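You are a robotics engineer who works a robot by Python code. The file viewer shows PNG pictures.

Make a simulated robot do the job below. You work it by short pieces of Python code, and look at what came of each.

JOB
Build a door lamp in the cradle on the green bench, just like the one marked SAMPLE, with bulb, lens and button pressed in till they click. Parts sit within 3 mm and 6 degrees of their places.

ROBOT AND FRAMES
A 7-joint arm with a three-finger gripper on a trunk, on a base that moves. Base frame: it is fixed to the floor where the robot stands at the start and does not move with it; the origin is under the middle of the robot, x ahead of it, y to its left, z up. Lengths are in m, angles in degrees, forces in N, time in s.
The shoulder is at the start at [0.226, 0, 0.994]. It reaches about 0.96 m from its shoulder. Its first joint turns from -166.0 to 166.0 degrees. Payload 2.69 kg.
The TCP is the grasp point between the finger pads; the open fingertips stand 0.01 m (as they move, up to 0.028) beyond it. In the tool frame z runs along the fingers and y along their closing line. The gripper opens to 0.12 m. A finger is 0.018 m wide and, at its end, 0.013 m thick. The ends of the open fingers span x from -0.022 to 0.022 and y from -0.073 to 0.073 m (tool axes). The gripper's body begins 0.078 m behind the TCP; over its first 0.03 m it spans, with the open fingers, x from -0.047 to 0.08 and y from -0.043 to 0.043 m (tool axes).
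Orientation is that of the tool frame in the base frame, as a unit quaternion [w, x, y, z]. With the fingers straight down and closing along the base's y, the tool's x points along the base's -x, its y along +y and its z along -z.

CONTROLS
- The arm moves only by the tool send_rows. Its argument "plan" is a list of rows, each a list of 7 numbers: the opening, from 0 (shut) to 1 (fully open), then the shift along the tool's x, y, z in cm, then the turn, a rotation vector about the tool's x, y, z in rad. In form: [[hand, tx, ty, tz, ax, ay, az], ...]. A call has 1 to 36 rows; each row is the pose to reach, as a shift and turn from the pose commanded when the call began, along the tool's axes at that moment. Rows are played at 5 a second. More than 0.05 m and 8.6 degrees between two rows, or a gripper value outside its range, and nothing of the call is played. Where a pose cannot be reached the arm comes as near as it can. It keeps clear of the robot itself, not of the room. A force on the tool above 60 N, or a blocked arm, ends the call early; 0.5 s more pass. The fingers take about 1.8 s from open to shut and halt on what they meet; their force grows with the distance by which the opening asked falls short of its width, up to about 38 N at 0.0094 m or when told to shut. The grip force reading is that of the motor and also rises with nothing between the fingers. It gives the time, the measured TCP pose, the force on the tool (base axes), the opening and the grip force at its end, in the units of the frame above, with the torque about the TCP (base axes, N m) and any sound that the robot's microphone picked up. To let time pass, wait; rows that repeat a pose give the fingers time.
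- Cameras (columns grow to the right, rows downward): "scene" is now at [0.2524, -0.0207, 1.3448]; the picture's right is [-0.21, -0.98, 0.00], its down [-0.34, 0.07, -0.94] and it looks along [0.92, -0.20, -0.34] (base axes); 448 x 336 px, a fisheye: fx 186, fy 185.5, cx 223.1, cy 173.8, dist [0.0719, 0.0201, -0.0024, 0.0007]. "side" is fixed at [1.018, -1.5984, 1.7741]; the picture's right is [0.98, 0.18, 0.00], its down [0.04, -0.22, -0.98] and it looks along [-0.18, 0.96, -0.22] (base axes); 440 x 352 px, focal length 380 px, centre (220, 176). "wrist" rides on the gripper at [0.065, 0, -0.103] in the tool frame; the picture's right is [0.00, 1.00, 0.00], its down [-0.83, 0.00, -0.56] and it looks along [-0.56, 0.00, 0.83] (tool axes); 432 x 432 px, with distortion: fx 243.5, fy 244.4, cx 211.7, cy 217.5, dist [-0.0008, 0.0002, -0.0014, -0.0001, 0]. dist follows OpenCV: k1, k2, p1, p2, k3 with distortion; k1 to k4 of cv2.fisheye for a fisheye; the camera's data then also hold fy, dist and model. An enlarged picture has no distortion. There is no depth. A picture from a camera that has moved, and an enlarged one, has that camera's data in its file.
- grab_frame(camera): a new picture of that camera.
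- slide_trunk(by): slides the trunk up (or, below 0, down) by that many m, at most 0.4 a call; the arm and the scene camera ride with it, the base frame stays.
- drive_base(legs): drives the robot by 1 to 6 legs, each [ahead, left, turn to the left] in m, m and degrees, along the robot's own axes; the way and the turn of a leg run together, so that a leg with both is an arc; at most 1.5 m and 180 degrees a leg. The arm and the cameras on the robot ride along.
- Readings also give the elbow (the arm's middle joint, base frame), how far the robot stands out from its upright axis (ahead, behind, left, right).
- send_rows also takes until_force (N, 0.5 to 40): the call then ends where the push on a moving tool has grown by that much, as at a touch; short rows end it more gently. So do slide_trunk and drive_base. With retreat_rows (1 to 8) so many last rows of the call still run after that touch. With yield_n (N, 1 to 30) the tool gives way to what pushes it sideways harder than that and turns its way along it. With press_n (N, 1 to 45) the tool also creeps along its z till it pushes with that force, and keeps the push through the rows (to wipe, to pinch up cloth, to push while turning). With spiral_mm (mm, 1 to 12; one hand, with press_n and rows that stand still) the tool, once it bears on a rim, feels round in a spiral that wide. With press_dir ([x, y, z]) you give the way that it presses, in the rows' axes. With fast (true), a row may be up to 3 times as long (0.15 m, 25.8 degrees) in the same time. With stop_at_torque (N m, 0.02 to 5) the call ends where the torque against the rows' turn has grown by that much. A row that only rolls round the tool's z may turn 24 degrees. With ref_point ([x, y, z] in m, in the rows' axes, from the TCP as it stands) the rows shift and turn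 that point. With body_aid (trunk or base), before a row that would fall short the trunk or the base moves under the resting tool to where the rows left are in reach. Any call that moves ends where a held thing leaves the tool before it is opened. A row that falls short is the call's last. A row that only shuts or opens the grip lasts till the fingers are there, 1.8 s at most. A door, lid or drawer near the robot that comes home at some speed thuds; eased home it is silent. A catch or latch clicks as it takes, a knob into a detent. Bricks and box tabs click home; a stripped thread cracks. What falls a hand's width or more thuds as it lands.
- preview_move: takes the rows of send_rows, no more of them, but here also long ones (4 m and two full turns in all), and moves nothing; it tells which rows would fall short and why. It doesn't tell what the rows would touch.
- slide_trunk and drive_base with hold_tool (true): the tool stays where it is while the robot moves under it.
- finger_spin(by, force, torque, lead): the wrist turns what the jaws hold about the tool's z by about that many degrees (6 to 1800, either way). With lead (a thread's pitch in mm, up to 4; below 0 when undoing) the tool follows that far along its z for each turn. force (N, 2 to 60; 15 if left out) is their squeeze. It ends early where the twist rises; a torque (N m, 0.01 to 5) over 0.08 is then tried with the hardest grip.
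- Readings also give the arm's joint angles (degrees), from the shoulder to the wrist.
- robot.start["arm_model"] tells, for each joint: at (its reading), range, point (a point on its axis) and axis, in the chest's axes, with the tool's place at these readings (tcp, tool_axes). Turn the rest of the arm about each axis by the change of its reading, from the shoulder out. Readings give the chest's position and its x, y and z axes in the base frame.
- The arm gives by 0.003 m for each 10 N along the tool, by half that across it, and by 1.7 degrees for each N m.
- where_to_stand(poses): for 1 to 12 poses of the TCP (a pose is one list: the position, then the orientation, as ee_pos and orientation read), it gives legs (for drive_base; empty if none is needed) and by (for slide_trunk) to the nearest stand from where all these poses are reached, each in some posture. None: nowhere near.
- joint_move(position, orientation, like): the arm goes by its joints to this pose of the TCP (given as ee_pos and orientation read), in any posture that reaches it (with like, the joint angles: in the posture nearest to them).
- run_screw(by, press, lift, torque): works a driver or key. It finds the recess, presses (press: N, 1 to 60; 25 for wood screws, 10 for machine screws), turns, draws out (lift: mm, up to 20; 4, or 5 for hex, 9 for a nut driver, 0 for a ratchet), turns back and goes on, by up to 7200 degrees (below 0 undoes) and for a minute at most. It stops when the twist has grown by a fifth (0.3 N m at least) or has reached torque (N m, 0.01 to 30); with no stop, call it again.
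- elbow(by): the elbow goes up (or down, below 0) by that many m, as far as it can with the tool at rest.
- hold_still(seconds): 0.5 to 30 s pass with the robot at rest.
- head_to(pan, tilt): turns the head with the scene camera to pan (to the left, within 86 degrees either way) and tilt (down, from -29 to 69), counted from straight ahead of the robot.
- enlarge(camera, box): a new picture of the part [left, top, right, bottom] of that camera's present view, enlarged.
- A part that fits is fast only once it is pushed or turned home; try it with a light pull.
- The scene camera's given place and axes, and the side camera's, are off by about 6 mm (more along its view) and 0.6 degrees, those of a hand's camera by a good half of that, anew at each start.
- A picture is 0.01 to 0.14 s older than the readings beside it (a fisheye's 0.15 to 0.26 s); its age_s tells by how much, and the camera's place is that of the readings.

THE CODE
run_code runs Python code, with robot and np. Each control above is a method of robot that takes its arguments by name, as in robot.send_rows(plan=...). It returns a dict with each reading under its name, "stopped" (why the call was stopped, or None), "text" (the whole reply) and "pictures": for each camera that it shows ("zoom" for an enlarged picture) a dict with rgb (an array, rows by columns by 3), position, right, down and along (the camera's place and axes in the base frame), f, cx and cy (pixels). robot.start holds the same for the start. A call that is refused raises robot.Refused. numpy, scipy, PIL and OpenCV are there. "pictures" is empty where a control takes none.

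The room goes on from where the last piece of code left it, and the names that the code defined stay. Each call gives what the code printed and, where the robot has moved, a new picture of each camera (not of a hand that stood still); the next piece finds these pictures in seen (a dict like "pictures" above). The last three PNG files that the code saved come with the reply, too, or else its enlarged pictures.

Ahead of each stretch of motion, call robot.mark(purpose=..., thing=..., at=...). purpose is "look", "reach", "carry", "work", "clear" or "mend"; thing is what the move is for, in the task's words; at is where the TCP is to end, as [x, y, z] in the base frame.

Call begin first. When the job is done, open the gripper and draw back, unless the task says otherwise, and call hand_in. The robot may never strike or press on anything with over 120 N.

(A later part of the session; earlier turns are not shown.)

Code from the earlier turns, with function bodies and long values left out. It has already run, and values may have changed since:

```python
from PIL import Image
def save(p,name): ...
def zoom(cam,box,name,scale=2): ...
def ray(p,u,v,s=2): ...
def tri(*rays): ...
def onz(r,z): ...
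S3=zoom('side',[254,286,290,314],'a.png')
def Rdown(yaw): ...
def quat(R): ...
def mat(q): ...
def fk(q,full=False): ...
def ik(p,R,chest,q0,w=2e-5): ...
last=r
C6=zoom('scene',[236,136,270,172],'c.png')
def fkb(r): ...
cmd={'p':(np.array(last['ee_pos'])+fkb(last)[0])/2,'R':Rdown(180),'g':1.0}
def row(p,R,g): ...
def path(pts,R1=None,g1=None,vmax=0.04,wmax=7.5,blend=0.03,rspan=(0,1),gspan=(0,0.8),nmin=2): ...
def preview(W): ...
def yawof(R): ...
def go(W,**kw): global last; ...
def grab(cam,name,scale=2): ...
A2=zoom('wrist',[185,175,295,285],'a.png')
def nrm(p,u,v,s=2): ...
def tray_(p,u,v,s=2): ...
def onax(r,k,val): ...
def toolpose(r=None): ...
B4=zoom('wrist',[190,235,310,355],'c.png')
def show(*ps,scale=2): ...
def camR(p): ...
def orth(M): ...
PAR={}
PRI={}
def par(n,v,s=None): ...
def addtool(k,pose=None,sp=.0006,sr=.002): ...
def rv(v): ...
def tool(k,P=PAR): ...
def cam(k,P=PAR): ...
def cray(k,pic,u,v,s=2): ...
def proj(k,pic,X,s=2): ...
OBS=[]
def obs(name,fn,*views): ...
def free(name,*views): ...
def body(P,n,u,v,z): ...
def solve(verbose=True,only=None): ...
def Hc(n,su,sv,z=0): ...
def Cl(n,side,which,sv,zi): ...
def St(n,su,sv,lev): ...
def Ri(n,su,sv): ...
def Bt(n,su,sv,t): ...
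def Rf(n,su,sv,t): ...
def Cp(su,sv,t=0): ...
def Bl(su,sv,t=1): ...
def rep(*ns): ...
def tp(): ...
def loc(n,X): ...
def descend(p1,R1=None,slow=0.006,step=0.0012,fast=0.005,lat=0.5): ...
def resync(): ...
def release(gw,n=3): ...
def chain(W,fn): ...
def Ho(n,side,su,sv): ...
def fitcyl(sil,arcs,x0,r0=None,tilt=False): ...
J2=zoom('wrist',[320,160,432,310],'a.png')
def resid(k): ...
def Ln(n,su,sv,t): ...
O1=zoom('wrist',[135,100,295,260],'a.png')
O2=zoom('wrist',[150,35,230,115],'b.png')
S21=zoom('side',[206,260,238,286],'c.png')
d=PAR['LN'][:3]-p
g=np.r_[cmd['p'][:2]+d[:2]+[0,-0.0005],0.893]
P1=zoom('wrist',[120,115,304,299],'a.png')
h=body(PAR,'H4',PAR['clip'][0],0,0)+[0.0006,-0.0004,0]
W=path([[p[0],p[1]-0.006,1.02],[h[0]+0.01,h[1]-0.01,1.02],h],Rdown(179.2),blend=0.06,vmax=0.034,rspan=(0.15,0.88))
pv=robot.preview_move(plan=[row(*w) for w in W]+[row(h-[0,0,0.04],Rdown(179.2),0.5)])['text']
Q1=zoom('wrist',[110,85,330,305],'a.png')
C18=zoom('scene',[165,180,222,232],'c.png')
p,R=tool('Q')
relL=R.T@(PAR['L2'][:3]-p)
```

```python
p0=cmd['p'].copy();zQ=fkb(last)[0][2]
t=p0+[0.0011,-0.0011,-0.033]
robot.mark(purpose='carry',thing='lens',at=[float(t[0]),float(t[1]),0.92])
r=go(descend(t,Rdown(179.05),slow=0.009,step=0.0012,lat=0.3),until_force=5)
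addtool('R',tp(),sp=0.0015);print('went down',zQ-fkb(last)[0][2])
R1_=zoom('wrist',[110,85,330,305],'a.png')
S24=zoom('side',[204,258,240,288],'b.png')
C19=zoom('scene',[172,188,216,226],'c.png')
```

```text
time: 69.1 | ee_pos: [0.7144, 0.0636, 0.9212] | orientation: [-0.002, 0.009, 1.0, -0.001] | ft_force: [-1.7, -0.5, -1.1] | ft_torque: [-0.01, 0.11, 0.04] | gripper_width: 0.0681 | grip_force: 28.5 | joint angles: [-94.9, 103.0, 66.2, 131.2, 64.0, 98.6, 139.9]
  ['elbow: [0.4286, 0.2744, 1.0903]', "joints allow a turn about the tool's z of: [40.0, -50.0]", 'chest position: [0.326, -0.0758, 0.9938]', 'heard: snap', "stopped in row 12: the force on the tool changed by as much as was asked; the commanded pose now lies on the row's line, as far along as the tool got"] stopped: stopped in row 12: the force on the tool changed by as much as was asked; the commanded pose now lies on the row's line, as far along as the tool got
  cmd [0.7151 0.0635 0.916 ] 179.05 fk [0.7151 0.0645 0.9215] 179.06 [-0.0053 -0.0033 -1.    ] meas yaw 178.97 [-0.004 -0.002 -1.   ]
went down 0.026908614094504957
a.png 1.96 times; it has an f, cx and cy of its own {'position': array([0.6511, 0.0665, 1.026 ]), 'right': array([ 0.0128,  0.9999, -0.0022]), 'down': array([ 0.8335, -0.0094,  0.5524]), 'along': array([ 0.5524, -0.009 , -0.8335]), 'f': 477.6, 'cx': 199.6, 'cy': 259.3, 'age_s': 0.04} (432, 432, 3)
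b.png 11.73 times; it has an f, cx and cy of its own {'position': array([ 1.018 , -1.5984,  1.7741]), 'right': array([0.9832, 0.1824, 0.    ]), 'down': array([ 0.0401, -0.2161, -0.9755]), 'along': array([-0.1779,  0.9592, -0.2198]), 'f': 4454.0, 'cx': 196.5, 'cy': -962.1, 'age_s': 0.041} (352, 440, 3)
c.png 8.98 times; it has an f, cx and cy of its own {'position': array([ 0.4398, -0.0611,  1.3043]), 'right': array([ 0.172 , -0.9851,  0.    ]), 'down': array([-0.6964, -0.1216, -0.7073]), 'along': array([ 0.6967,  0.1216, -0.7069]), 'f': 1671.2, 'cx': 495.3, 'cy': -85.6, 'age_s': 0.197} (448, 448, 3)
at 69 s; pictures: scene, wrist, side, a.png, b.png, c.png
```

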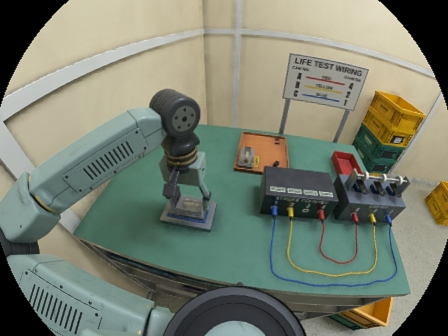

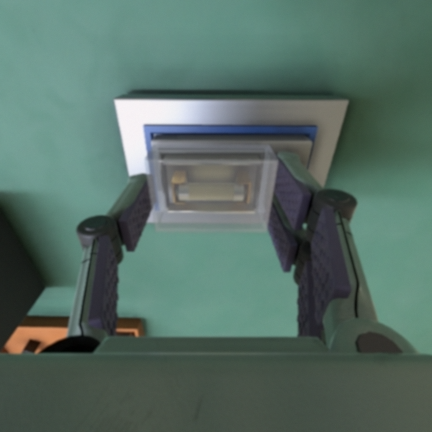

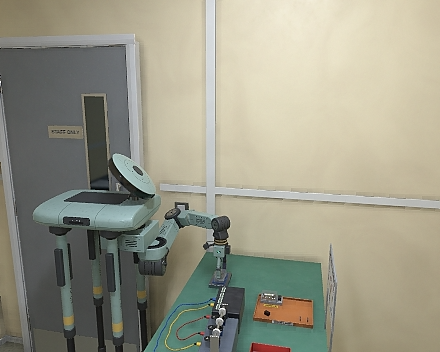

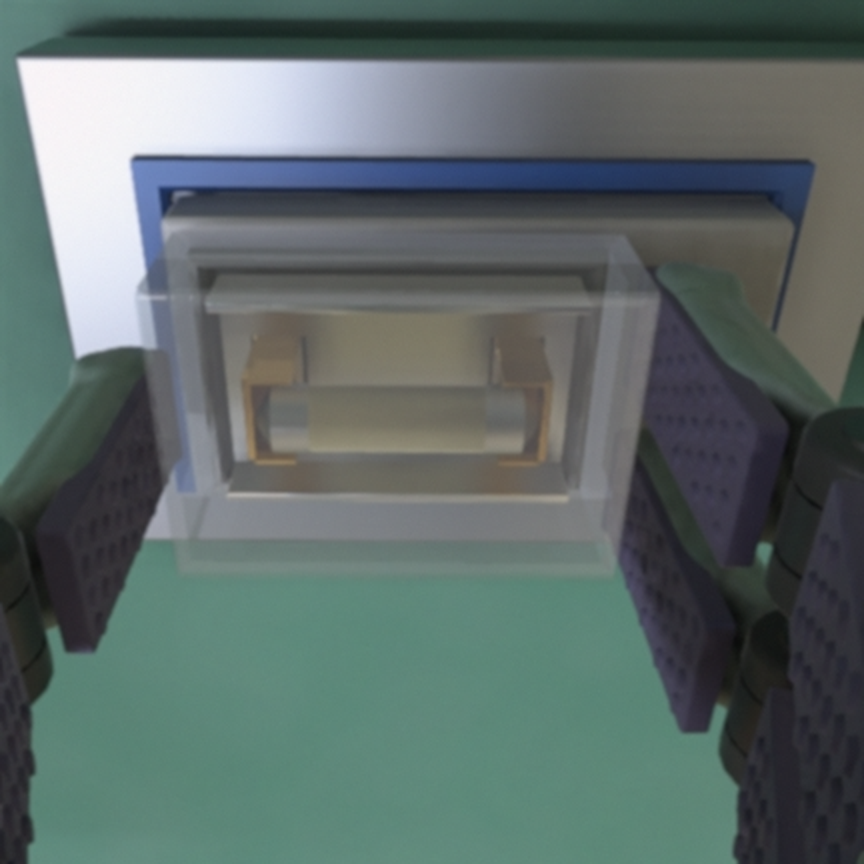

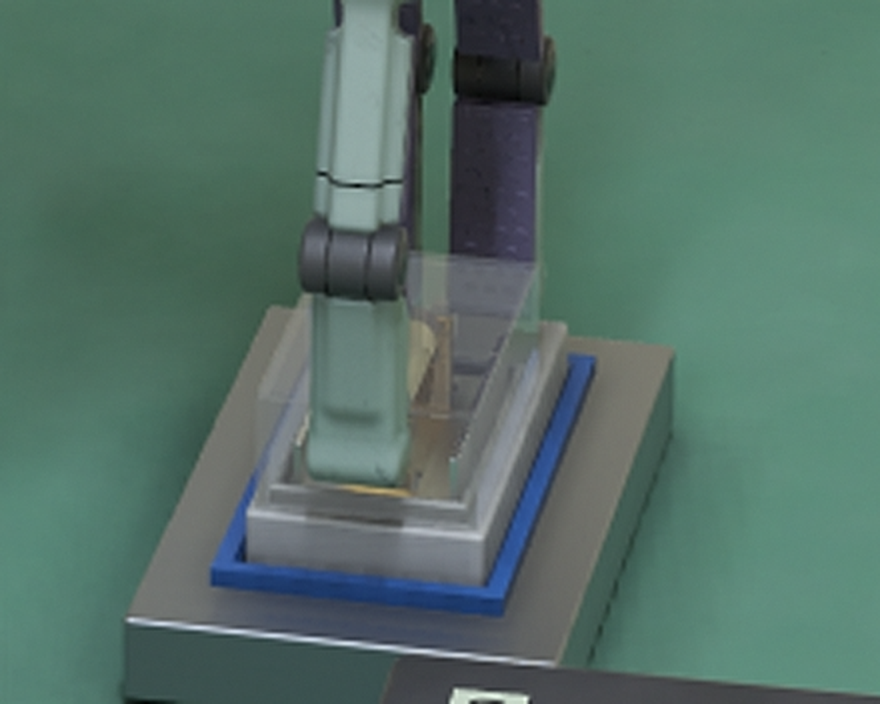

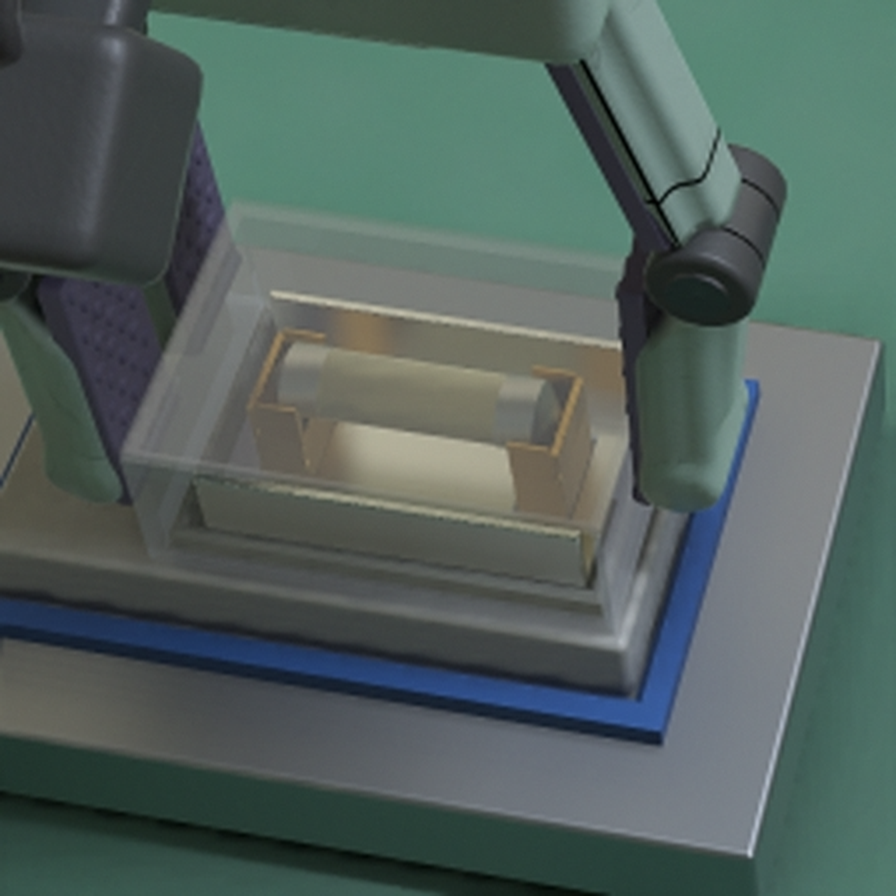

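```python
obs('cp',Cp(1,1),('R',R1_,(16,57),3));obs('bl',Bl(1,1),('R',R1_,(131,159)));obs('bl',Bl(-1,1),('R',R1_,(815,164)))
par('H6',PAR['H5'],[.001,.001,.002,.005])
obs('hc',Hc('H6',1,1),('R',R1_,(160,216),3));obs('hc',Hc('H6',-1,1),('R',R1_,(795,223),3))
for args,uv in [((1,2,-1,4),(296,464)),((-1,2,-1,4),(497,465)),((1,1,-1,5),(251,462)),((-1,1,-1,5),(545,463))]: obs('clip',Cl('H6',*args),('R',R1_,uv))
solve(only=['t_R','H6'],verbose=False);resid('R');rep('H5','H6')
p,R=tool('R');print(p,loc('H6',p+R@relL)-[PAR['clip'][0],0,0])
S25=zoom('side',[206,260,238,286],'a.png')
C20=zoom('scene',[165,180,222,232],'b.png')
def side_by(ps,box,name,sc=4):
    ims=[Image.fromarray(p['rgb']).crop(box) for p in ps];w,h=ims[0].size
    o=Image.new('RGB',(w*len(ims)*sc,h*sc))
    for i,im in enumerate(ims): o.paste(im.resize((w*sc,h*sc),Image.LANCZOS),(i*w*sc,0))
    o.save(name)
side_by([S21,S25],(190,230,290,340),'a.png',5);side_by([C18,C20],(260,270,350,360),'b.png',5)
```

```text
rms 0.6270646046113338
cp (16, 57) [-0.2 -3.7]; bl (131, 159) [-0.1  0.9]; bl (815, 164) [0.3 0.4]; hc (160, 216) [-0.1  5.3]; hc (795, 223) [-1.4  1.6]; clip (296, 464) [-0.3 -0.1]; clip (497, 465) [ 2.1 -0.2]; clip (251, 462) [-2.1 -1.5]; clip (545, 463) [ 1. -1.]; 
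H5 [0.7143 0.0764 0.8808 4.698 ] 269.18
H6 [0.7143 0.0764 0.8827 4.6969] 269.11
[0.7134 0.0648 0.9216] [0.0001 0.0004 0.0012]
a.png 13.54 times; it has an f, cx and cy of its own {'position': array([ 1.018 , -1.5984,  1.7741]), 'right': array([0.9832, 0.1824, 0.    ]), 'down': array([ 0.0401, -0.2161, -0.9755]), 'along': array([-0.1779,  0.9592, -0.2198]), 'f': 5139.3, 'cx': 192.9, 'cy': -1137.2, 'age_s': 0.041} (352, 440, 3)
b.png 7.44 times; it has an f, cx and cy of its own {'position': array([ 0.4398, -0.0611,  1.3043]), 'right': array([ 0.172 , -0.9851,  0.    ]), 'down': array([-0.6964, -0.1216, -0.7073]), 'along': array([ 0.6967,  0.1216, -0.7069]), 'f': 1384.6, 'cx': 455.7, 'cy': -28.1, 'age_s': 0.197} (448, 448, 3)
at 69 s; pictures: a.png, b.png
```

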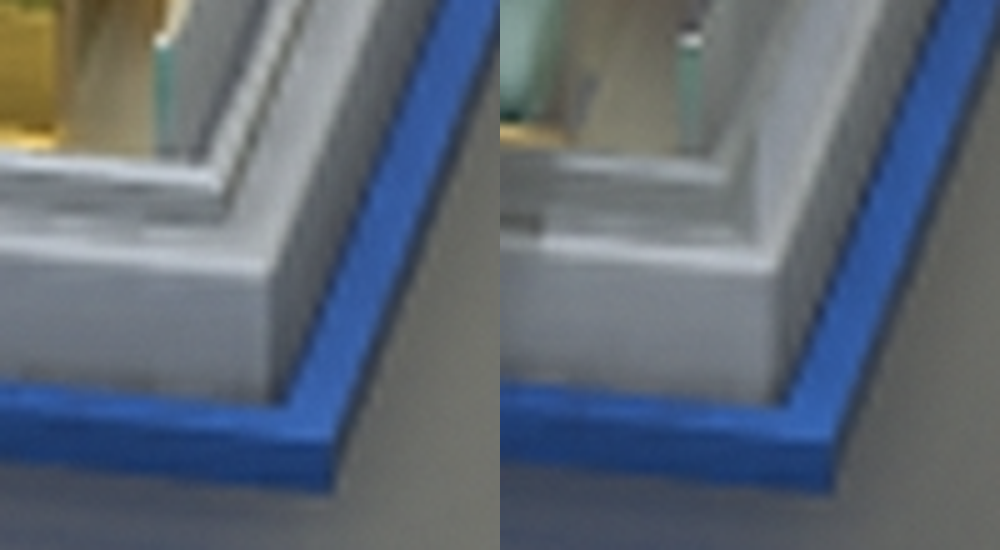

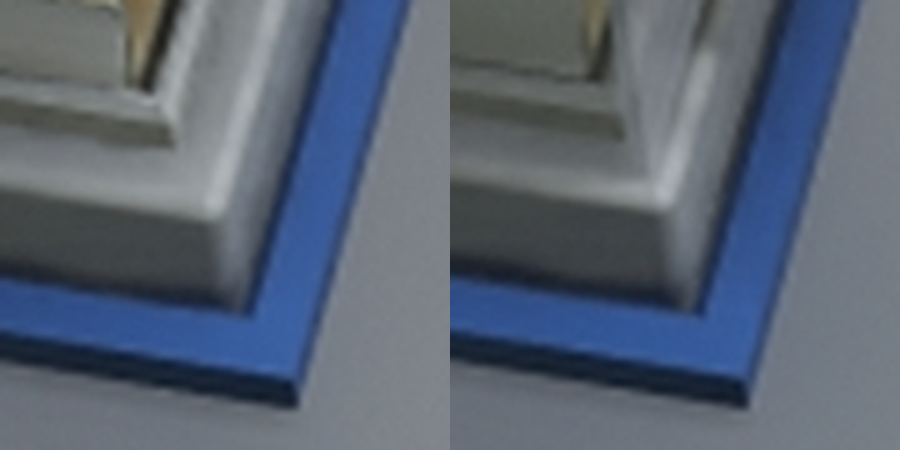

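```python
cmd['p'][2]=0.9218;p0=cmd['p'].copy();R=cmd['R'];g0=cmd['g']
robot.mark(purpose='work',thing='lens',at=[float(p0[0]),float(p0[1]),0.92])
r=go([(p0+[-0.0003,0,-z/1000],R,g0) for z in (1.5,3,4.5,5.5,5.5)])
Rp=zoom('wrist',[110,85,330,305],'a.png')
p=p0+[-0.0003,0,-0.0015]
robot.mark(purpose='clear',thing='lens',at=list(map(float,p)))
r=go([(p-[0,0,0.002],R,g0),(p,R,0.07/0.12),(p,R,0.08/0.12),(p,R,0.08/0.12)])
yb=np.degrees(PAR['BT'][3])-90;Rb=Rdown(yb)
g=PAR['BT'][:3]-0.011*Rb[:,0];g[2]=0.905
robot.mark(purpose='reach',thing='button',at=list(map(float,g)))
W=path([[p[0],p[1],1.025],[g[0],g[1],1.025],g],Rb,0.034/0.12,blend=0.06,vmax=0.036,rspan=(0.15,0.8),gspan=(0.15,0.7))
r=go(W);addtool('S',tp(),sp=0.001)
T1=zoom('wrist',[150,100,275,225],'b.png')
S26=zoom('side',[204,258,240,288],'c.png')
```

```text
time: 70.2 | ee_pos: [0.7143, 0.0635, 0.9207] | orientation: [-0.001, 0.007, 1.0, -0.001] | ft_force: [-3.9, -1.4, 10.4] | ft_torque: [-0.02, 0.21, -0.01] | gripper_width: 0.0681 | grip_force: 28.2 | joint angles: [-94.9, 102.9, 66.3, 131.4, 64.2, 98.5, 139.9]
  ['elbow: [0.4286, 0.2744, 1.0903]', "joints allow a turn about the tool's z of: [40.0, -50.0]", 'chest position: [0.3261, -0.0759, 0.9947]'] stopped: None
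  cmd [0.7148 0.0635 0.9163] 179.05 fk [0.7151 0.064  0.9212] 178.94 [-0.0041 -0.0023 -1.    ] meas yaw 179.2 [-0.002 -0.002 -1.   ]
a.png 1.96 times; it has an f, cx and cy of its own {'position': array([0.6508, 0.0661, 1.0241]), 'right': array([ 0.0116,  0.9999, -0.0019]), 'down': array([ 0.8323, -0.0086,  0.5542]), 'along': array([ 0.5542, -0.0081, -0.8324]), 'f': 477.6, 'cx': 199.6, 'cy': 259.3, 'age_s': 0.032} (432, 432, 3)
time: 71.3 | ee_pos: [0.715, 0.0641, 0.9206] | orientation: [-0.002, 0.007, 1.0, -0.001] | ft_force: [-0.6, -0.2, 0.0] | mean force: [-0.22, 0.26, -0.12] | ft_torque: [0.0, 0.0, -0.03] | gripper_width: 0.0804 | grip_force: 0.0 | joint angles: [-94.9, 102.9, 66.3, 131.4, 64.2, 98.5, 139.8]
  ['mean force: [-0.22, 0.26, -0.12]', 'elbow: [0.4276, 0.2756, 1.088]', "joints allow a turn about the tool's z of: [40.0, -50.0]", 'chest position: [0.3247, -0.0762, 0.9935]'] stopped: None
  cmd [0.7148 0.0635 0.9203] 179.05 fk [0.7137 0.0637 0.92  ] 179.04 [-0.0041 -0.0023 -1.    ] meas yaw 179.2 [-0.004 -0.002 -1.   ]
time: 75.6 | ee_pos: [0.9628, -0.1604, 0.9052] | orientation: [-0.001, -0.455, 0.891, 0.0] | ft_force: [0.4, 0.0, 0.8] | ft_torque: [-0.01, 0.02, 0.02] | gripper_width: 0.0335 | grip_force: 0.0 | joint angles: [-37.3, 109.7, 88.4, 88.6, 70.3, 92.0, 74.0]
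  ['elbow: [0.7169, 0.0983, 1.1149]', "joints allow a turn about the tool's z of: [100.0, -250.0]", 'chest position: [0.3247, -0.0762, 0.9939]'] stopped: None
  cmd [ 0.9636 -0.1616  0.905 ] 234.32 fk [ 0.963  -0.1615  0.905 ] 234.08 [-0.0007 -0.     -1.    ] meas yaw 234.1 [-0.0018 -0.0009 -1.    ]
b.png 3.45 times; it has an f, cx and cy of its own {'position': array([ 0.927 , -0.2134,  1.0098]), 'right': array([-0.8124,  0.5832,  0.0021]), 'down': array([0.4855, 0.6743, 0.5564]), 'along': array([ 0.3231,  0.453 , -0.8309]), 'f': 841.0, 'cx': 213.0, 'cy': 404.9, 'age_s': 0.044} (432, 432, 3)
c.png 11.73 times; it has an f, cx and cy of its own {'position': array([ 1.018 , -1.5984,  1.7741]), 'right': array([0.9832, 0.1824, 0.    ]), 'down': array([ 0.0401, -0.2161, -0.9755]), 'along': array([-0.1779,  0.9592, -0.2198]), 'f': 4454.0, 'cx': 196.5, 'cy': -962.1, 'age_s': 0.012} (352, 440, 3)
at 76 s; pictures: scene, wrist, side, a.png, b.png, c.png
```

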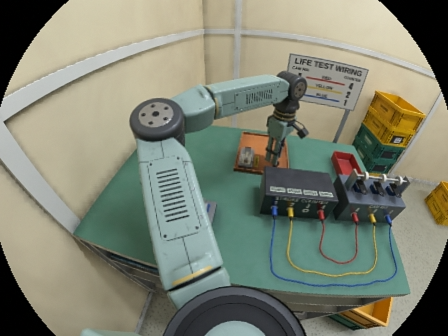

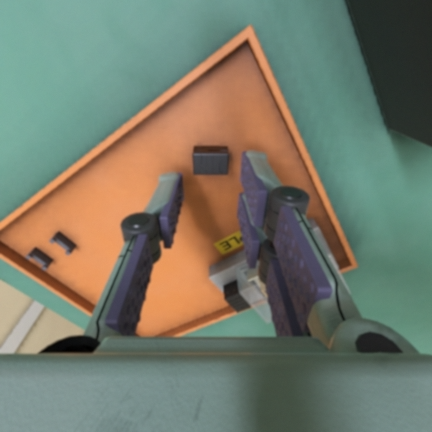

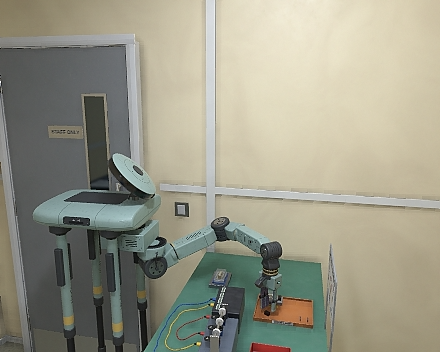

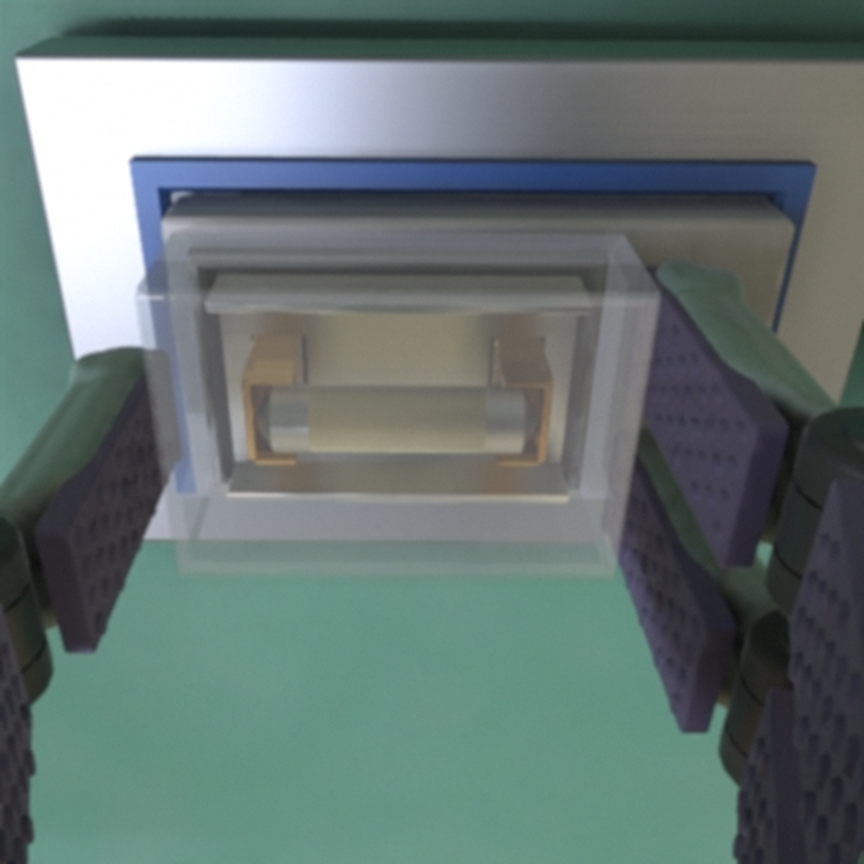

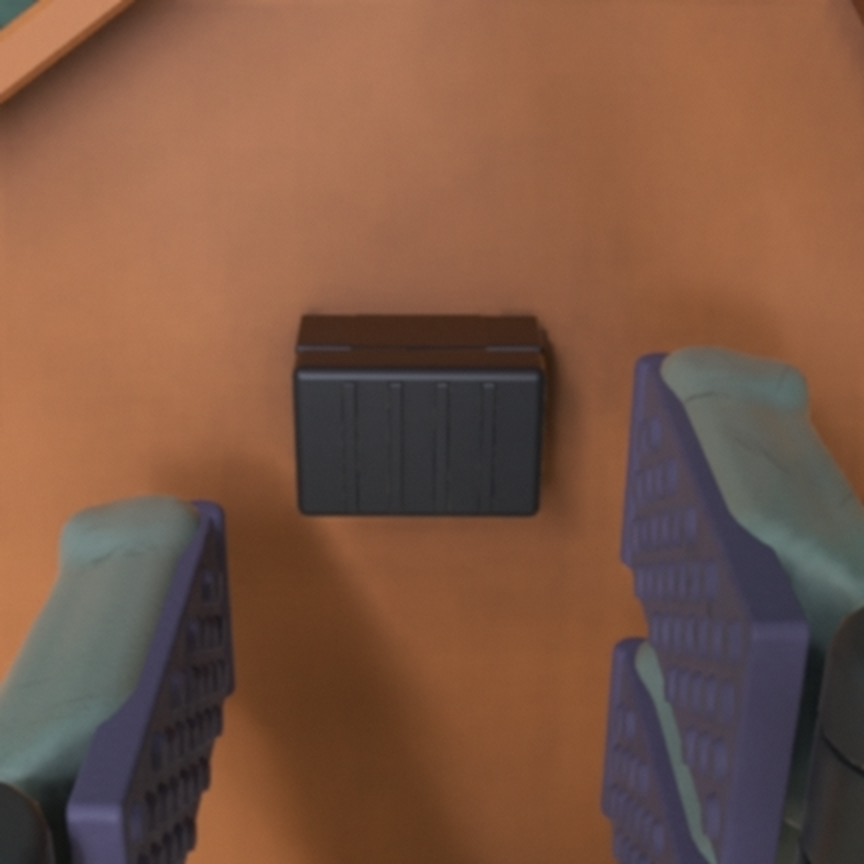

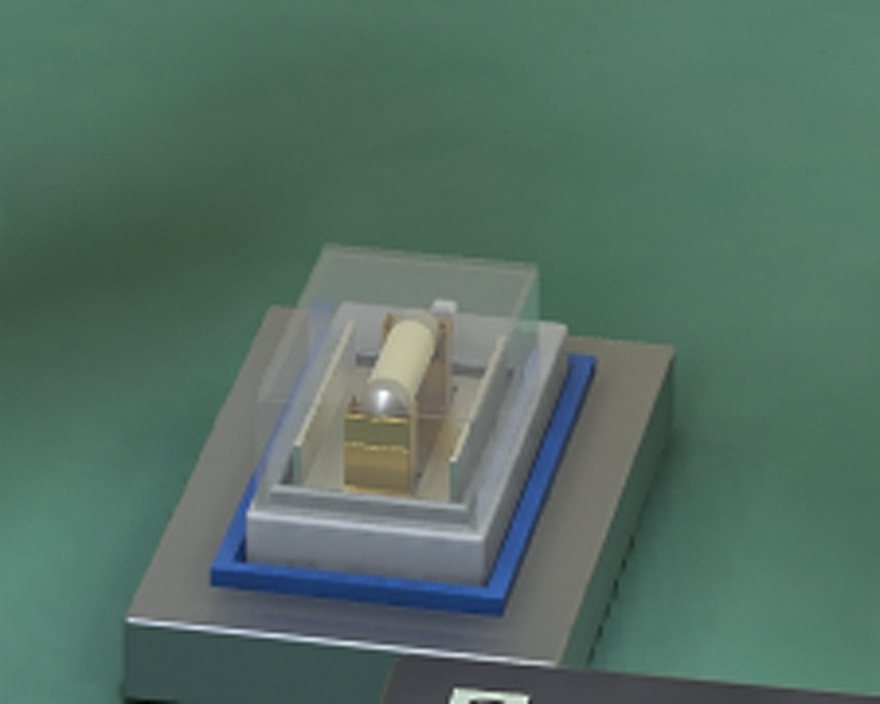

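```python
for a,uv,s in [((1,1,0),(301,315),2),((-1,1,0),(538,316),2),((1,1,1),(292,371),4),((-1,1,1),(547,372),4),((-1,-1,1),(541,518),4),((1,-1,1),(298,517),4)]: obs('bt',Bt('BT',*a),('S',T1,uv,s))
solve(only=['t_S','BT','bd'],verbose=False);resid('S');rep('t_S','BT','bd')
p,R=tool('S');rel=R.T@(PAR['BT'][:3]-p);print(rel,yawof(R))
d=rel-np.array([0.0108,0,0.032]);assert np.abs(d[:2]).max()<0.004
R=cmd['R'];g=cmd['p']+R@d;print(g)
robot.mark(purpose='reach',thing='button',at=list(map(float,g)))
W=path([g],None,0.030/0.12,vmax=0.008,gspan=(0.6,1))+[(g,R,w/0.12) for w in (0.025,0.020,0.0145,0.0145)]
r=go(W);addtool('U',tp(),sp=0.001)
U1=zoom('wrist',[150,125,275,250],'a.png')
S27=zoom('side',[252,296,290,326],'b.png')
```

```text
rms 0.6250905406839201
bt (301, 315) [1.4 0.7]; bt (538, 316) [-1.4  0.2]; bt (292, 371) [ 0.5 -1.8]; bt (547, 372) [-0.8 -2.4]; bt (541, 518) [-1.3 -0.2]; bt (298, 517) [0.9 0.4]; 
t_S [ 0.0003 -0.0003 -0.0008  0.0001 -0.0002  0.0001] 
BT [ 0.9572 -0.1705  0.8544  5.6608] 324.34
bd [0.0108 0.0068 0.0144] 
[ 0.011  -0.0004  0.0501] 234.0975480070848
[ 0.9638 -0.162   0.8869]
time: 78.0 | ee_pos: [0.9641, -0.161, 0.8877] | orientation: [0.0, -0.455, 0.891, 0.0] | ft_force: [0.7, -1.1, -0.5] | mean force: [-0.14, 0.19, -0.03] | ft_torque: [-0.01, -0.03, -0.01] | gripper_width: 0.0218 | grip_force: 25.0 | joint angles: [-37.4, 108.4, 89.6, 89.8, 71.5, 90.5, 73.4]
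  ['mean force: [-0.14, 0.19, -0.03]', 'elbow: [0.7179, 0.1046, 1.1097]', "joints allow a turn about the tool's z of: [100.0, -250.0]", 'chest position: [0.3247, -0.0762, 0.9939]'] stopped: None
  cmd [ 0.9638 -0.162   0.8869] 234.32 fk [ 0.9624 -0.1622  0.8862] 234.06 [-0.002  -0.0002 -1.    ] meas yaw 234.1 [ 0.  0. -1.]
a.png 3.45 times; it has an f, cx and cy of its own {'position': array([ 0.9259, -0.2131,  0.9902]), 'right': array([-0.8121,  0.5835,  0.001 ]), 'down': array([0.4855, 0.6748, 0.5558]), 'along': array([ 0.3237,  0.4519, -0.8313]), 'f': 841.0, 'cx': 213.0, 'cy': 318.8, 'age_s': 0.017} (432, 432, 3)
b.png 11.58 times; it has an f, cx and cy of its own {'position': array([ 1.018 , -1.5984,  1.7741]), 'right': array([0.9832, 0.1824, 0.    ]), 'down': array([ 0.0401, -0.2161, -0.9755]), 'along': array([-0.1779,  0.9592, -0.2198]), 'f': 4395.4, 'cx': -370.5, 'cy': -1387.2, 'age_s': 0.018} (352, 440, 3)
at 78 s; pictures: scene, wrist, side, a.png, b.png
```

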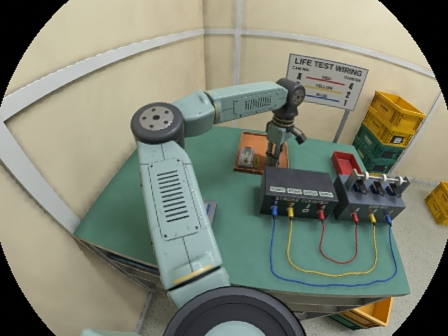

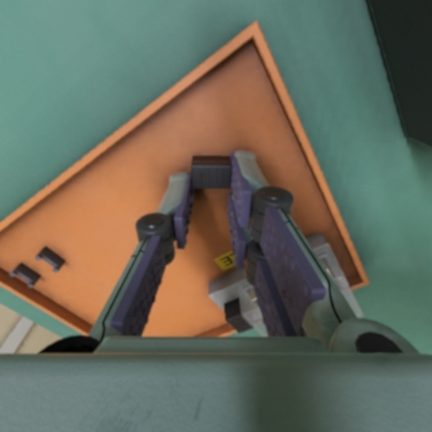

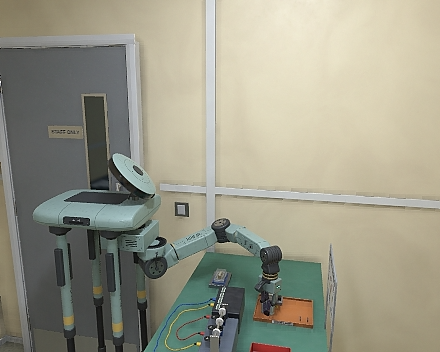

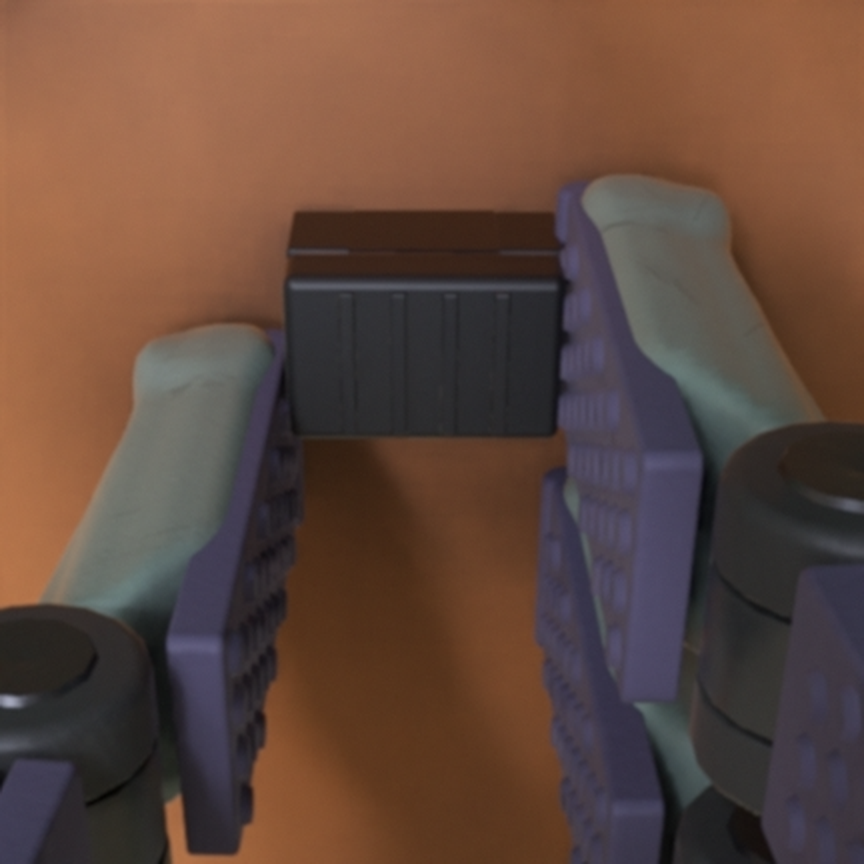

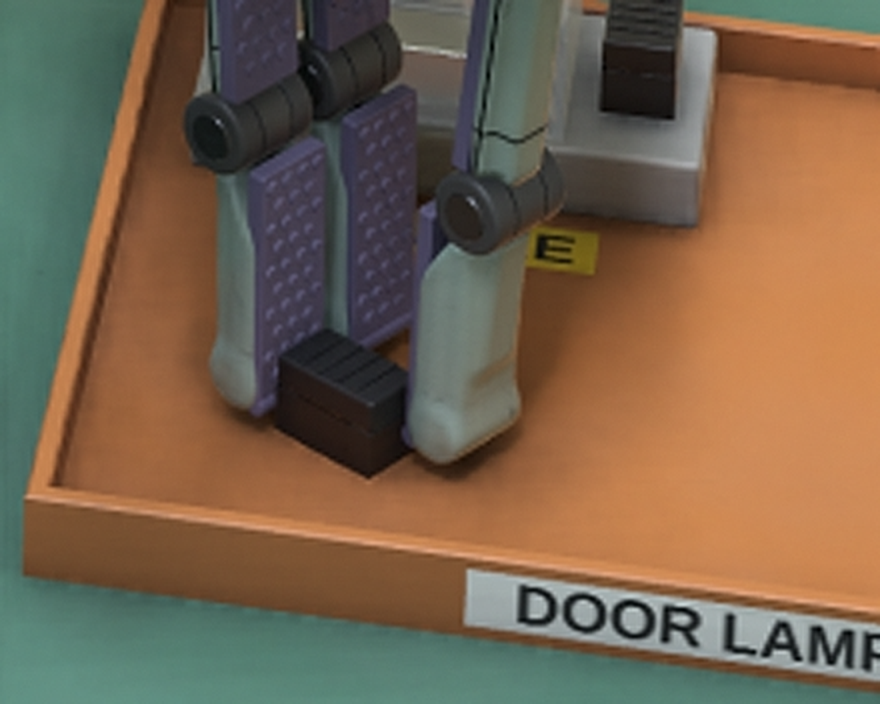

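```python
par('B1_',PAR['BT'])
for a,uv,s in [((1,1,0),(294,211),2),((-1,1,0),(556,212),3),((1,1,1),(283,277),4),((-1,1,1),(565,279),5),((-1,-1,1),(558,438),4),((1,-1,1),(291,437),4)]: obs('bt',Bt('B1_',*a),('U',U1,uv,s))
PRI['B1_']=(PAR['BT'].copy(),np.array([.002,.002,.0003,.05]))
solve(only=['t_U','B1_'],verbose=False);resid('U');p,R=tool('U');relT=R.T@(PAR['B1_'][:3]-p);print(relT,np.degrees(PAR['B1_'][3])-yawof(R))
p=cmd['p'].copy();h=body(PAR,'H5',PAR['stemd'][0]-relT[0],-relT[1],0)+[0.0005,-0.0010,0];h[2]=0.944
robot.mark(purpose='carry',thing='button',at=list(map(float,h)))
r=go(path([[p[0],p[1],1.025],[h[0],h[1],1.025],h],Rdown(269.1),blend=0.06,vmax=0.036,rspan=(0.15,0.85)))
addtool('V',tp(),sp=0.0015)
V1=zoom('wrist',[120,10,305,195],'a.png')
V2=zoom('wrist',[171,120,251,200],'b.png')
C21=zoom('scene',[158,180,208,226],'c.png')
```

```text
rms 0.6214194991994396
bt (294, 211) [0.9 0.1]; bt (556, 212) [-2.2  0. ]; bt (283, 277) [0.2 0.1]; bt (565, 279) [ 1.1 -1. ]; bt (558, 438) [-0.5 -0.2]; bt (291, 437) [-0.6  0. ]; 
[ 0.011  -0.      0.0322] 90.14227826186558
time: 82.7 | ee_pos: [0.7156, 0.1231, 0.9441] | orientation: [0.0, -0.702, 0.712, 0.001] | ft_force: [0.9, -0.2, -0.5] | ft_torque: [0.01, 0.01, 0.01] | gripper_width: 0.0218 | grip_force: 24.5 | joint angles: [-99.9, 103.6, 65.6, 124.7, 64.6, 101.4, 60.5]
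  ['elbow: [0.4002, 0.2699, 1.0905]', "joints allow a turn about the tool's z of: [110.0, -40.0]", 'chest position: [0.3247, -0.0762, 0.9939]'] stopped: None
  cmd [0.7154 0.1217 0.944 ] 269.1 fk [0.7149 0.1219 0.9428] 269.2 [-0.0005  0.0019 -1.    ] meas yaw 269.19 [-0.0014  0.0014 -1.    ]
a.png 2.34 times; it has an f, cx and cy of its own {'position': array([0.7161, 0.0583, 1.046 ]), 'right': array([-1.    ,  0.0101,  0.0014]), 'down': array([0.0092, 0.8313, 0.5557]), 'along': array([ 0.0045,  0.5557, -0.8313]), 'f': 568.6, 'cx': 214.1, 'cy': 482.7, 'age_s': 0.044} (432, 432, 3)
b.png 5.41 times; it has an f, cx and cy of its own {'position': array([0.7161, 0.0583, 1.046 ]), 'right': array([-1.    ,  0.0101,  0.0014]), 'down': array([0.0092, 0.8313, 0.5557]), 'along': array([ 0.0045,  0.5557, -0.8313]), 'f': 1316.2, 'cx': 219.6, 'cy': 525.1, 'age_s': 0.044} (432, 432, 3)
c.png 8.37 times; it has an f, cx and cy of its own {'position': array([ 0.4399, -0.0611,  1.3047]), 'right': array([ 0.172 , -0.9851,  0.    ]), 'down': array([-0.6965, -0.1217, -0.7072]), 'along': array([ 0.6966,  0.1216, -0.707 ]), 'f': 1557.7, 'cx': 574.6, 'cy': -33.6, 'age_s': 0.201} (448, 448, 3)
at 83 s; pictures: scene, wrist, side, a.png, b.png, c.png
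```

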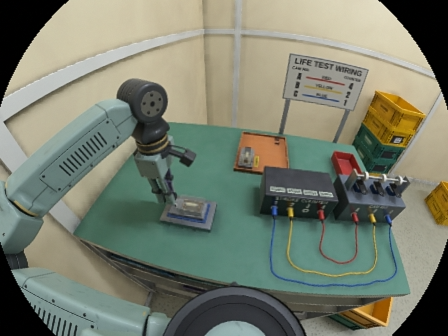

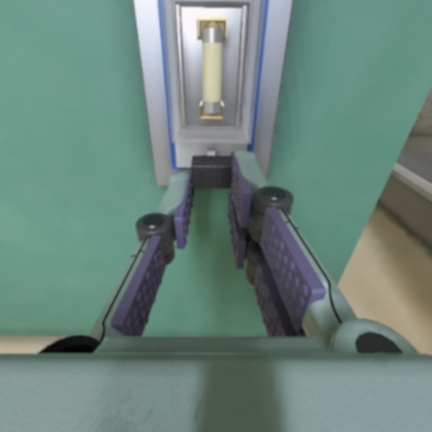

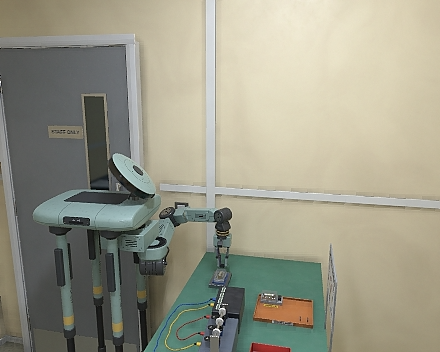

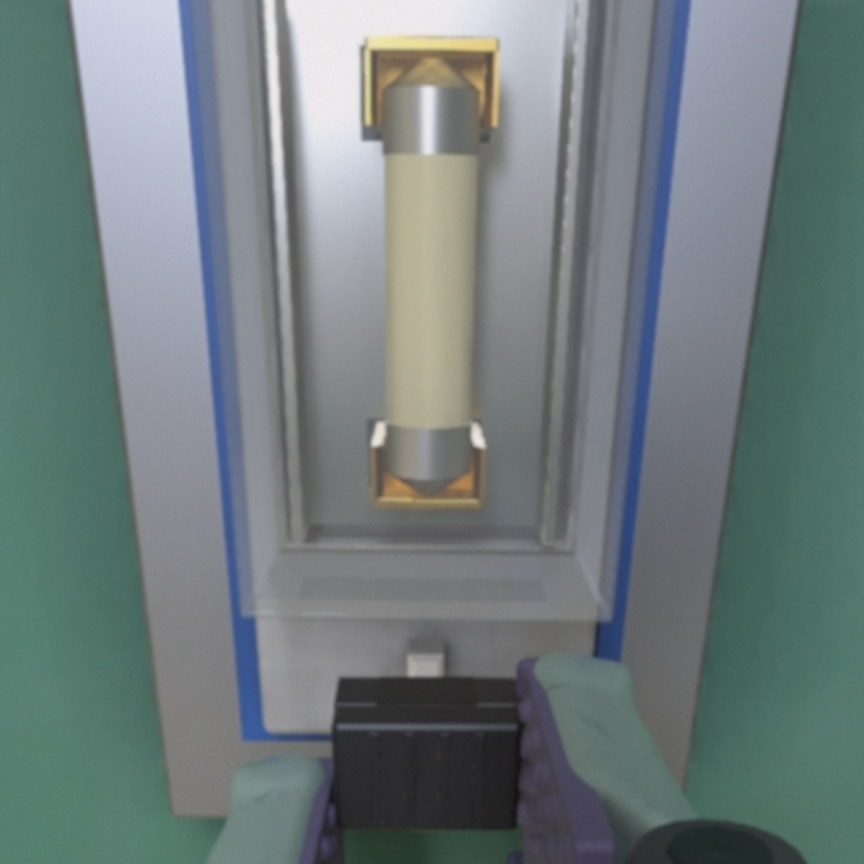

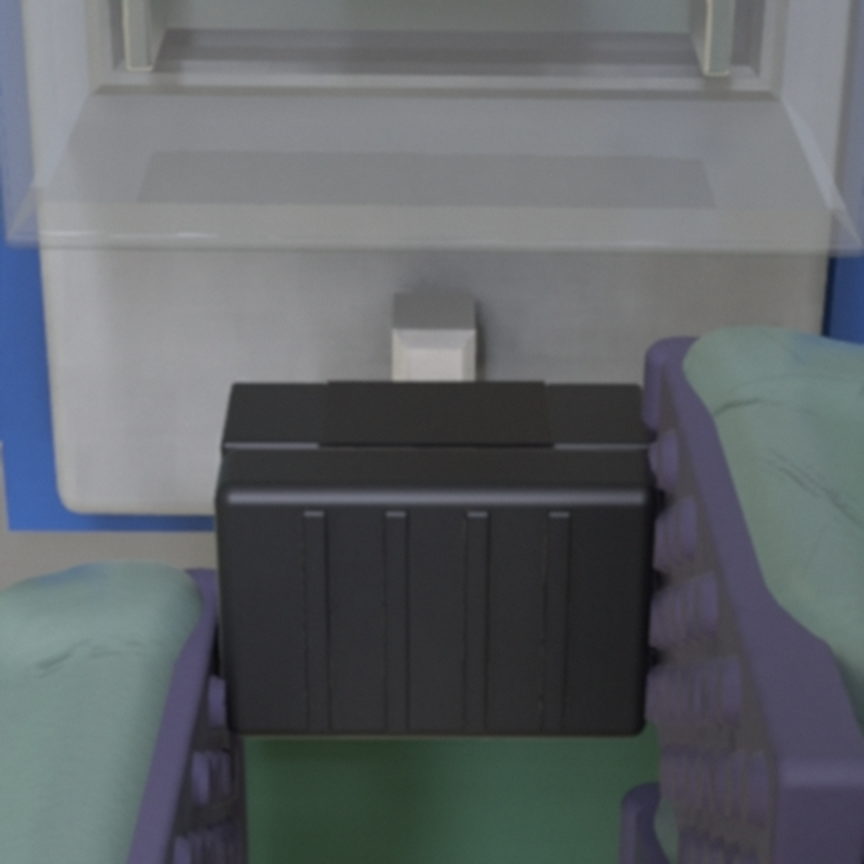

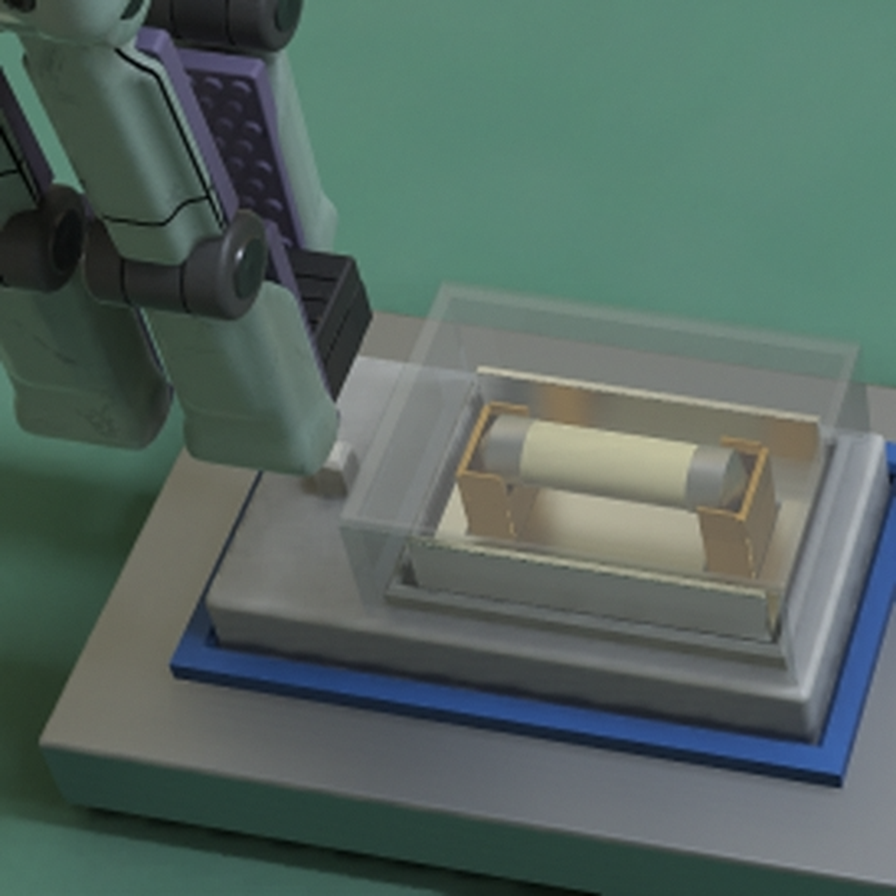

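```python
par('H7',PAR['H5'],[.0005,.0005,.0002,.005])
obs('cp',Cp(-1,-1),('V',V1,(169,816),3));obs('bl',Bl(-1,-1),('V',V1,(243,740)),('V',V2,(9,530),3))
obs('hc',Hc('H7',-1,-1),('V',V2,(59,514),5))
for args,uv in [((1,1,-1,5),(364,37)),((1,1,1,5),(501,38)),((-1,1,-1,5),(373,508)),((-1,1,1,5),(482,509))]: obs('clip',Cl('H7',*args),('V',V1,uv))
for args,uv in [((1,-1,0),(393,293)),((1,1,0),(473,294)),((1,-1,1),(392,329)),((1,1,1),(476,330))]: obs('stem',St('H7',*args),('V',V2,uv))
par('B2_',[0.7149,0.111,0.911,np.radians(359.2)])
for a,uv,s in [((1,1,0),(232,384),2),((-1,1,0),(641,385),3),((1,1,1),(214,487),5),((-1,1,1),(658,490),6),((-1,-1,1),(645,738),5),((1,-1,1),(227,736),5)]: obs('bt',Bt('B2_',*a),('V',V2,uv,s))
solve(only=['t_V','H7','B2_'],verbose=False);resid('V');rep('t_V','H7','B2_')
p,R=tool('V');st=np.array([PAR['stemd'][0],0,0]);print(p,R[:,2],loc('H7',p+R@relT)-st,loc('H7',PAR['B2_'][:3])-st)
print('lens end',[loc('H7',onz(cray('V',V1,*uv),PAR['H7'][2]+0.025)) for uv in [(240,618),(614,621)]],'finger edge',loc('H7',p+R@[0.022,0.011,0.028]))
# the sample's button
par('BS',np.r_[body(PAR,'HS',-0.0353,0,0.001),np.radians(267.6)])
for a,vs in [((1,-1,0),[('J',J2,(351,578),3),('A',A2,(189,356),3),('B',B4,(184,324),3),('s',S3,(664,375),4)]),((1,1,0),[('J',J2,(461,580),3),('A',A2,(289,381),3),('B',B4,(308,351),3),('s',S3,(585,367),4)]),((-1,-1,1),[('J',J2,(350,789),4),('A',A2,(140,551),4),('B',B4,(122,569),4),('s',S3,(672,238),4),('c1',C6,(300,325),3)]),((-1,1,1),[('J',J2,(460,790),4),('A',A2,(240,574),4),('B',B4,(245,592),4),('O',O1,(73,783),3),('s',S3,(595,231),4),('c1',C6,(406,335),3)])]: obs('bs',Bt('BS',*a),*vs)
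solve(only=['BS'],verbose=False);print('sample button',loc('HS',PAR['BS'][:3])-st,np.degrees(PAR['BS'][3]-PAR['HS'][3]))
```

```text
rms 0.614088439620779
cp (169, 816) [1.9 1.5]; bl (243, 740) [-0.6  0.7]; bl (9, 530) [-0.6 -0.5]; hc (59, 514) [ 2.3 -6.2]; clip (364, 37) [ 0.8 -0.6]; clip (501, 38) [-1.9  0.2]; clip (373, 508) [-0.3  1. ]; clip (482, 509) [0.6 1.1]; stem (393, 293) [ 0.6 -0.1]; stem (473, 294) [ 0.4 -0.3]; stem (392, 329) [0.3 0.1]; stem (476, 330) [-1.1 -0.1]; bt (232, 384) [ 0.7 -0.5]; bt (641, 385) [-1.7 -0.4]; bt (214, 487) [0.3 0.8]; bt (658, 490) [ 0.7 -1.1]; bt (645, 738) [0.4 1.5]; bt (227, 736) [-1.   2.6]; 
t_V [-0.      0.0003 -0.0015 -0.0002  0.0002  0.0005] 
H7 [0.7145 0.0767 0.8808 4.6956] 269.04
B2_ [0.7149 0.1115 0.9103 6.2728] 359.4
[0.7151 0.1226 0.942 ] [-0.0012  0.0014 -1.    ] [0.0003 0.0001 0.029 ] [0.0005 0.0001 0.0295]
lens end [array([-0.0222, -0.0231,  0.025 ]), array([-0.0222,  0.0232,  0.025 ])] finger edge [-0.0239  0.0111  0.0332]
rms 1.3613569400860854
sample button [ 0.0004 -0.0008  0.0018] 91.1019854805189
at 83 s; pictures: none, as the robot has not moved
```

```python
OBS[:]=[o for o in OBS if o[0]!='bs']
p0=cmd['p'].copy();zV=fkb(last)[0][2]
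t=p0+[0.0,0.0007,-0.032]
robot.mark(purpose='carry',thing='button',at=[float(t[0]),float(t[1]),0.916])
r=go(descend(t,Rdown(268.95),slow=0.012,step=0.0013,lat=0.2),until_force=6)
addtool('W',tp(),sp=0.0015);print('went down',zV-fkb(last)[0][2])
X1=zoom('wrist',[120,20,305,205],'a.png')
C22=zoom('scene',[160,190,194,224],'b.png')
```

```text
time: 86.2 | ee_pos: [0.7138, 0.1229, 0.917] | orientation: [0.0, -0.702, 0.712, 0.0] | ft_force: [-0.2, -0.8, 1.3] | ft_torque: [-0.07, 0.0, 0.0] | gripper_width: 0.0218 | grip_force: 24.9 | joint angles: [-100.3, 101.5, 68.6, 126.9, 67.7, 99.5, 60.1]
  ['elbow: [0.397, 0.2777, 1.0783]', "joints allow a turn about the tool's z of: [110.0, -60.0]", 'chest position: [0.3246, -0.0762, 0.9939]', "stopped in row 15: the force on the tool changed by as much as was asked; the commanded pose now lies on the row's line, as far along as the tool got"] stopped: stopped in row 15: the force on the tool changed by as much as was asked; the commanded pose now lies on the row's line, as far along as the tool got
  cmd [0.7154 0.1224 0.912 ] 268.95 fk [0.7146 0.1222 0.9159] 269.23 [ 0.001  -0.0007 -1.    ] meas yaw 269.19 [ 0.  0. -1.]
went down 0.02692862112872796
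a.png 2.34 times; it has an f, cx and cy of its own {'position': array([0.7144, 0.0598, 1.0188]), 'right': array([-1.    ,  0.0104, -0.    ]), 'down': array([0.0087, 0.8307, 0.5567]), 'along': array([ 0.0058,  0.5566, -0.8307]), 'f': 568.6, 'cx': 214.1, 'cy': 459.5, 'age_s': 0.045} (432, 432, 3)
b.png 8.98 times; it has an f, cx and cy of its own {'position': array([ 0.4398, -0.0612,  1.3047]), 'right': array([ 0.172 , -0.9851, -0.0001]), 'down': array([-0.6964, -0.1216, -0.7073]), 'along': array([ 0.6967,  0.1217, -0.7069]), 'f': 1671.2, 'cx': 653.4, 'cy': -87.7, 'age_s': 0.202} (448, 448, 3)
at 86 s; pictures: scene, wrist, side, a.png, b.png
```

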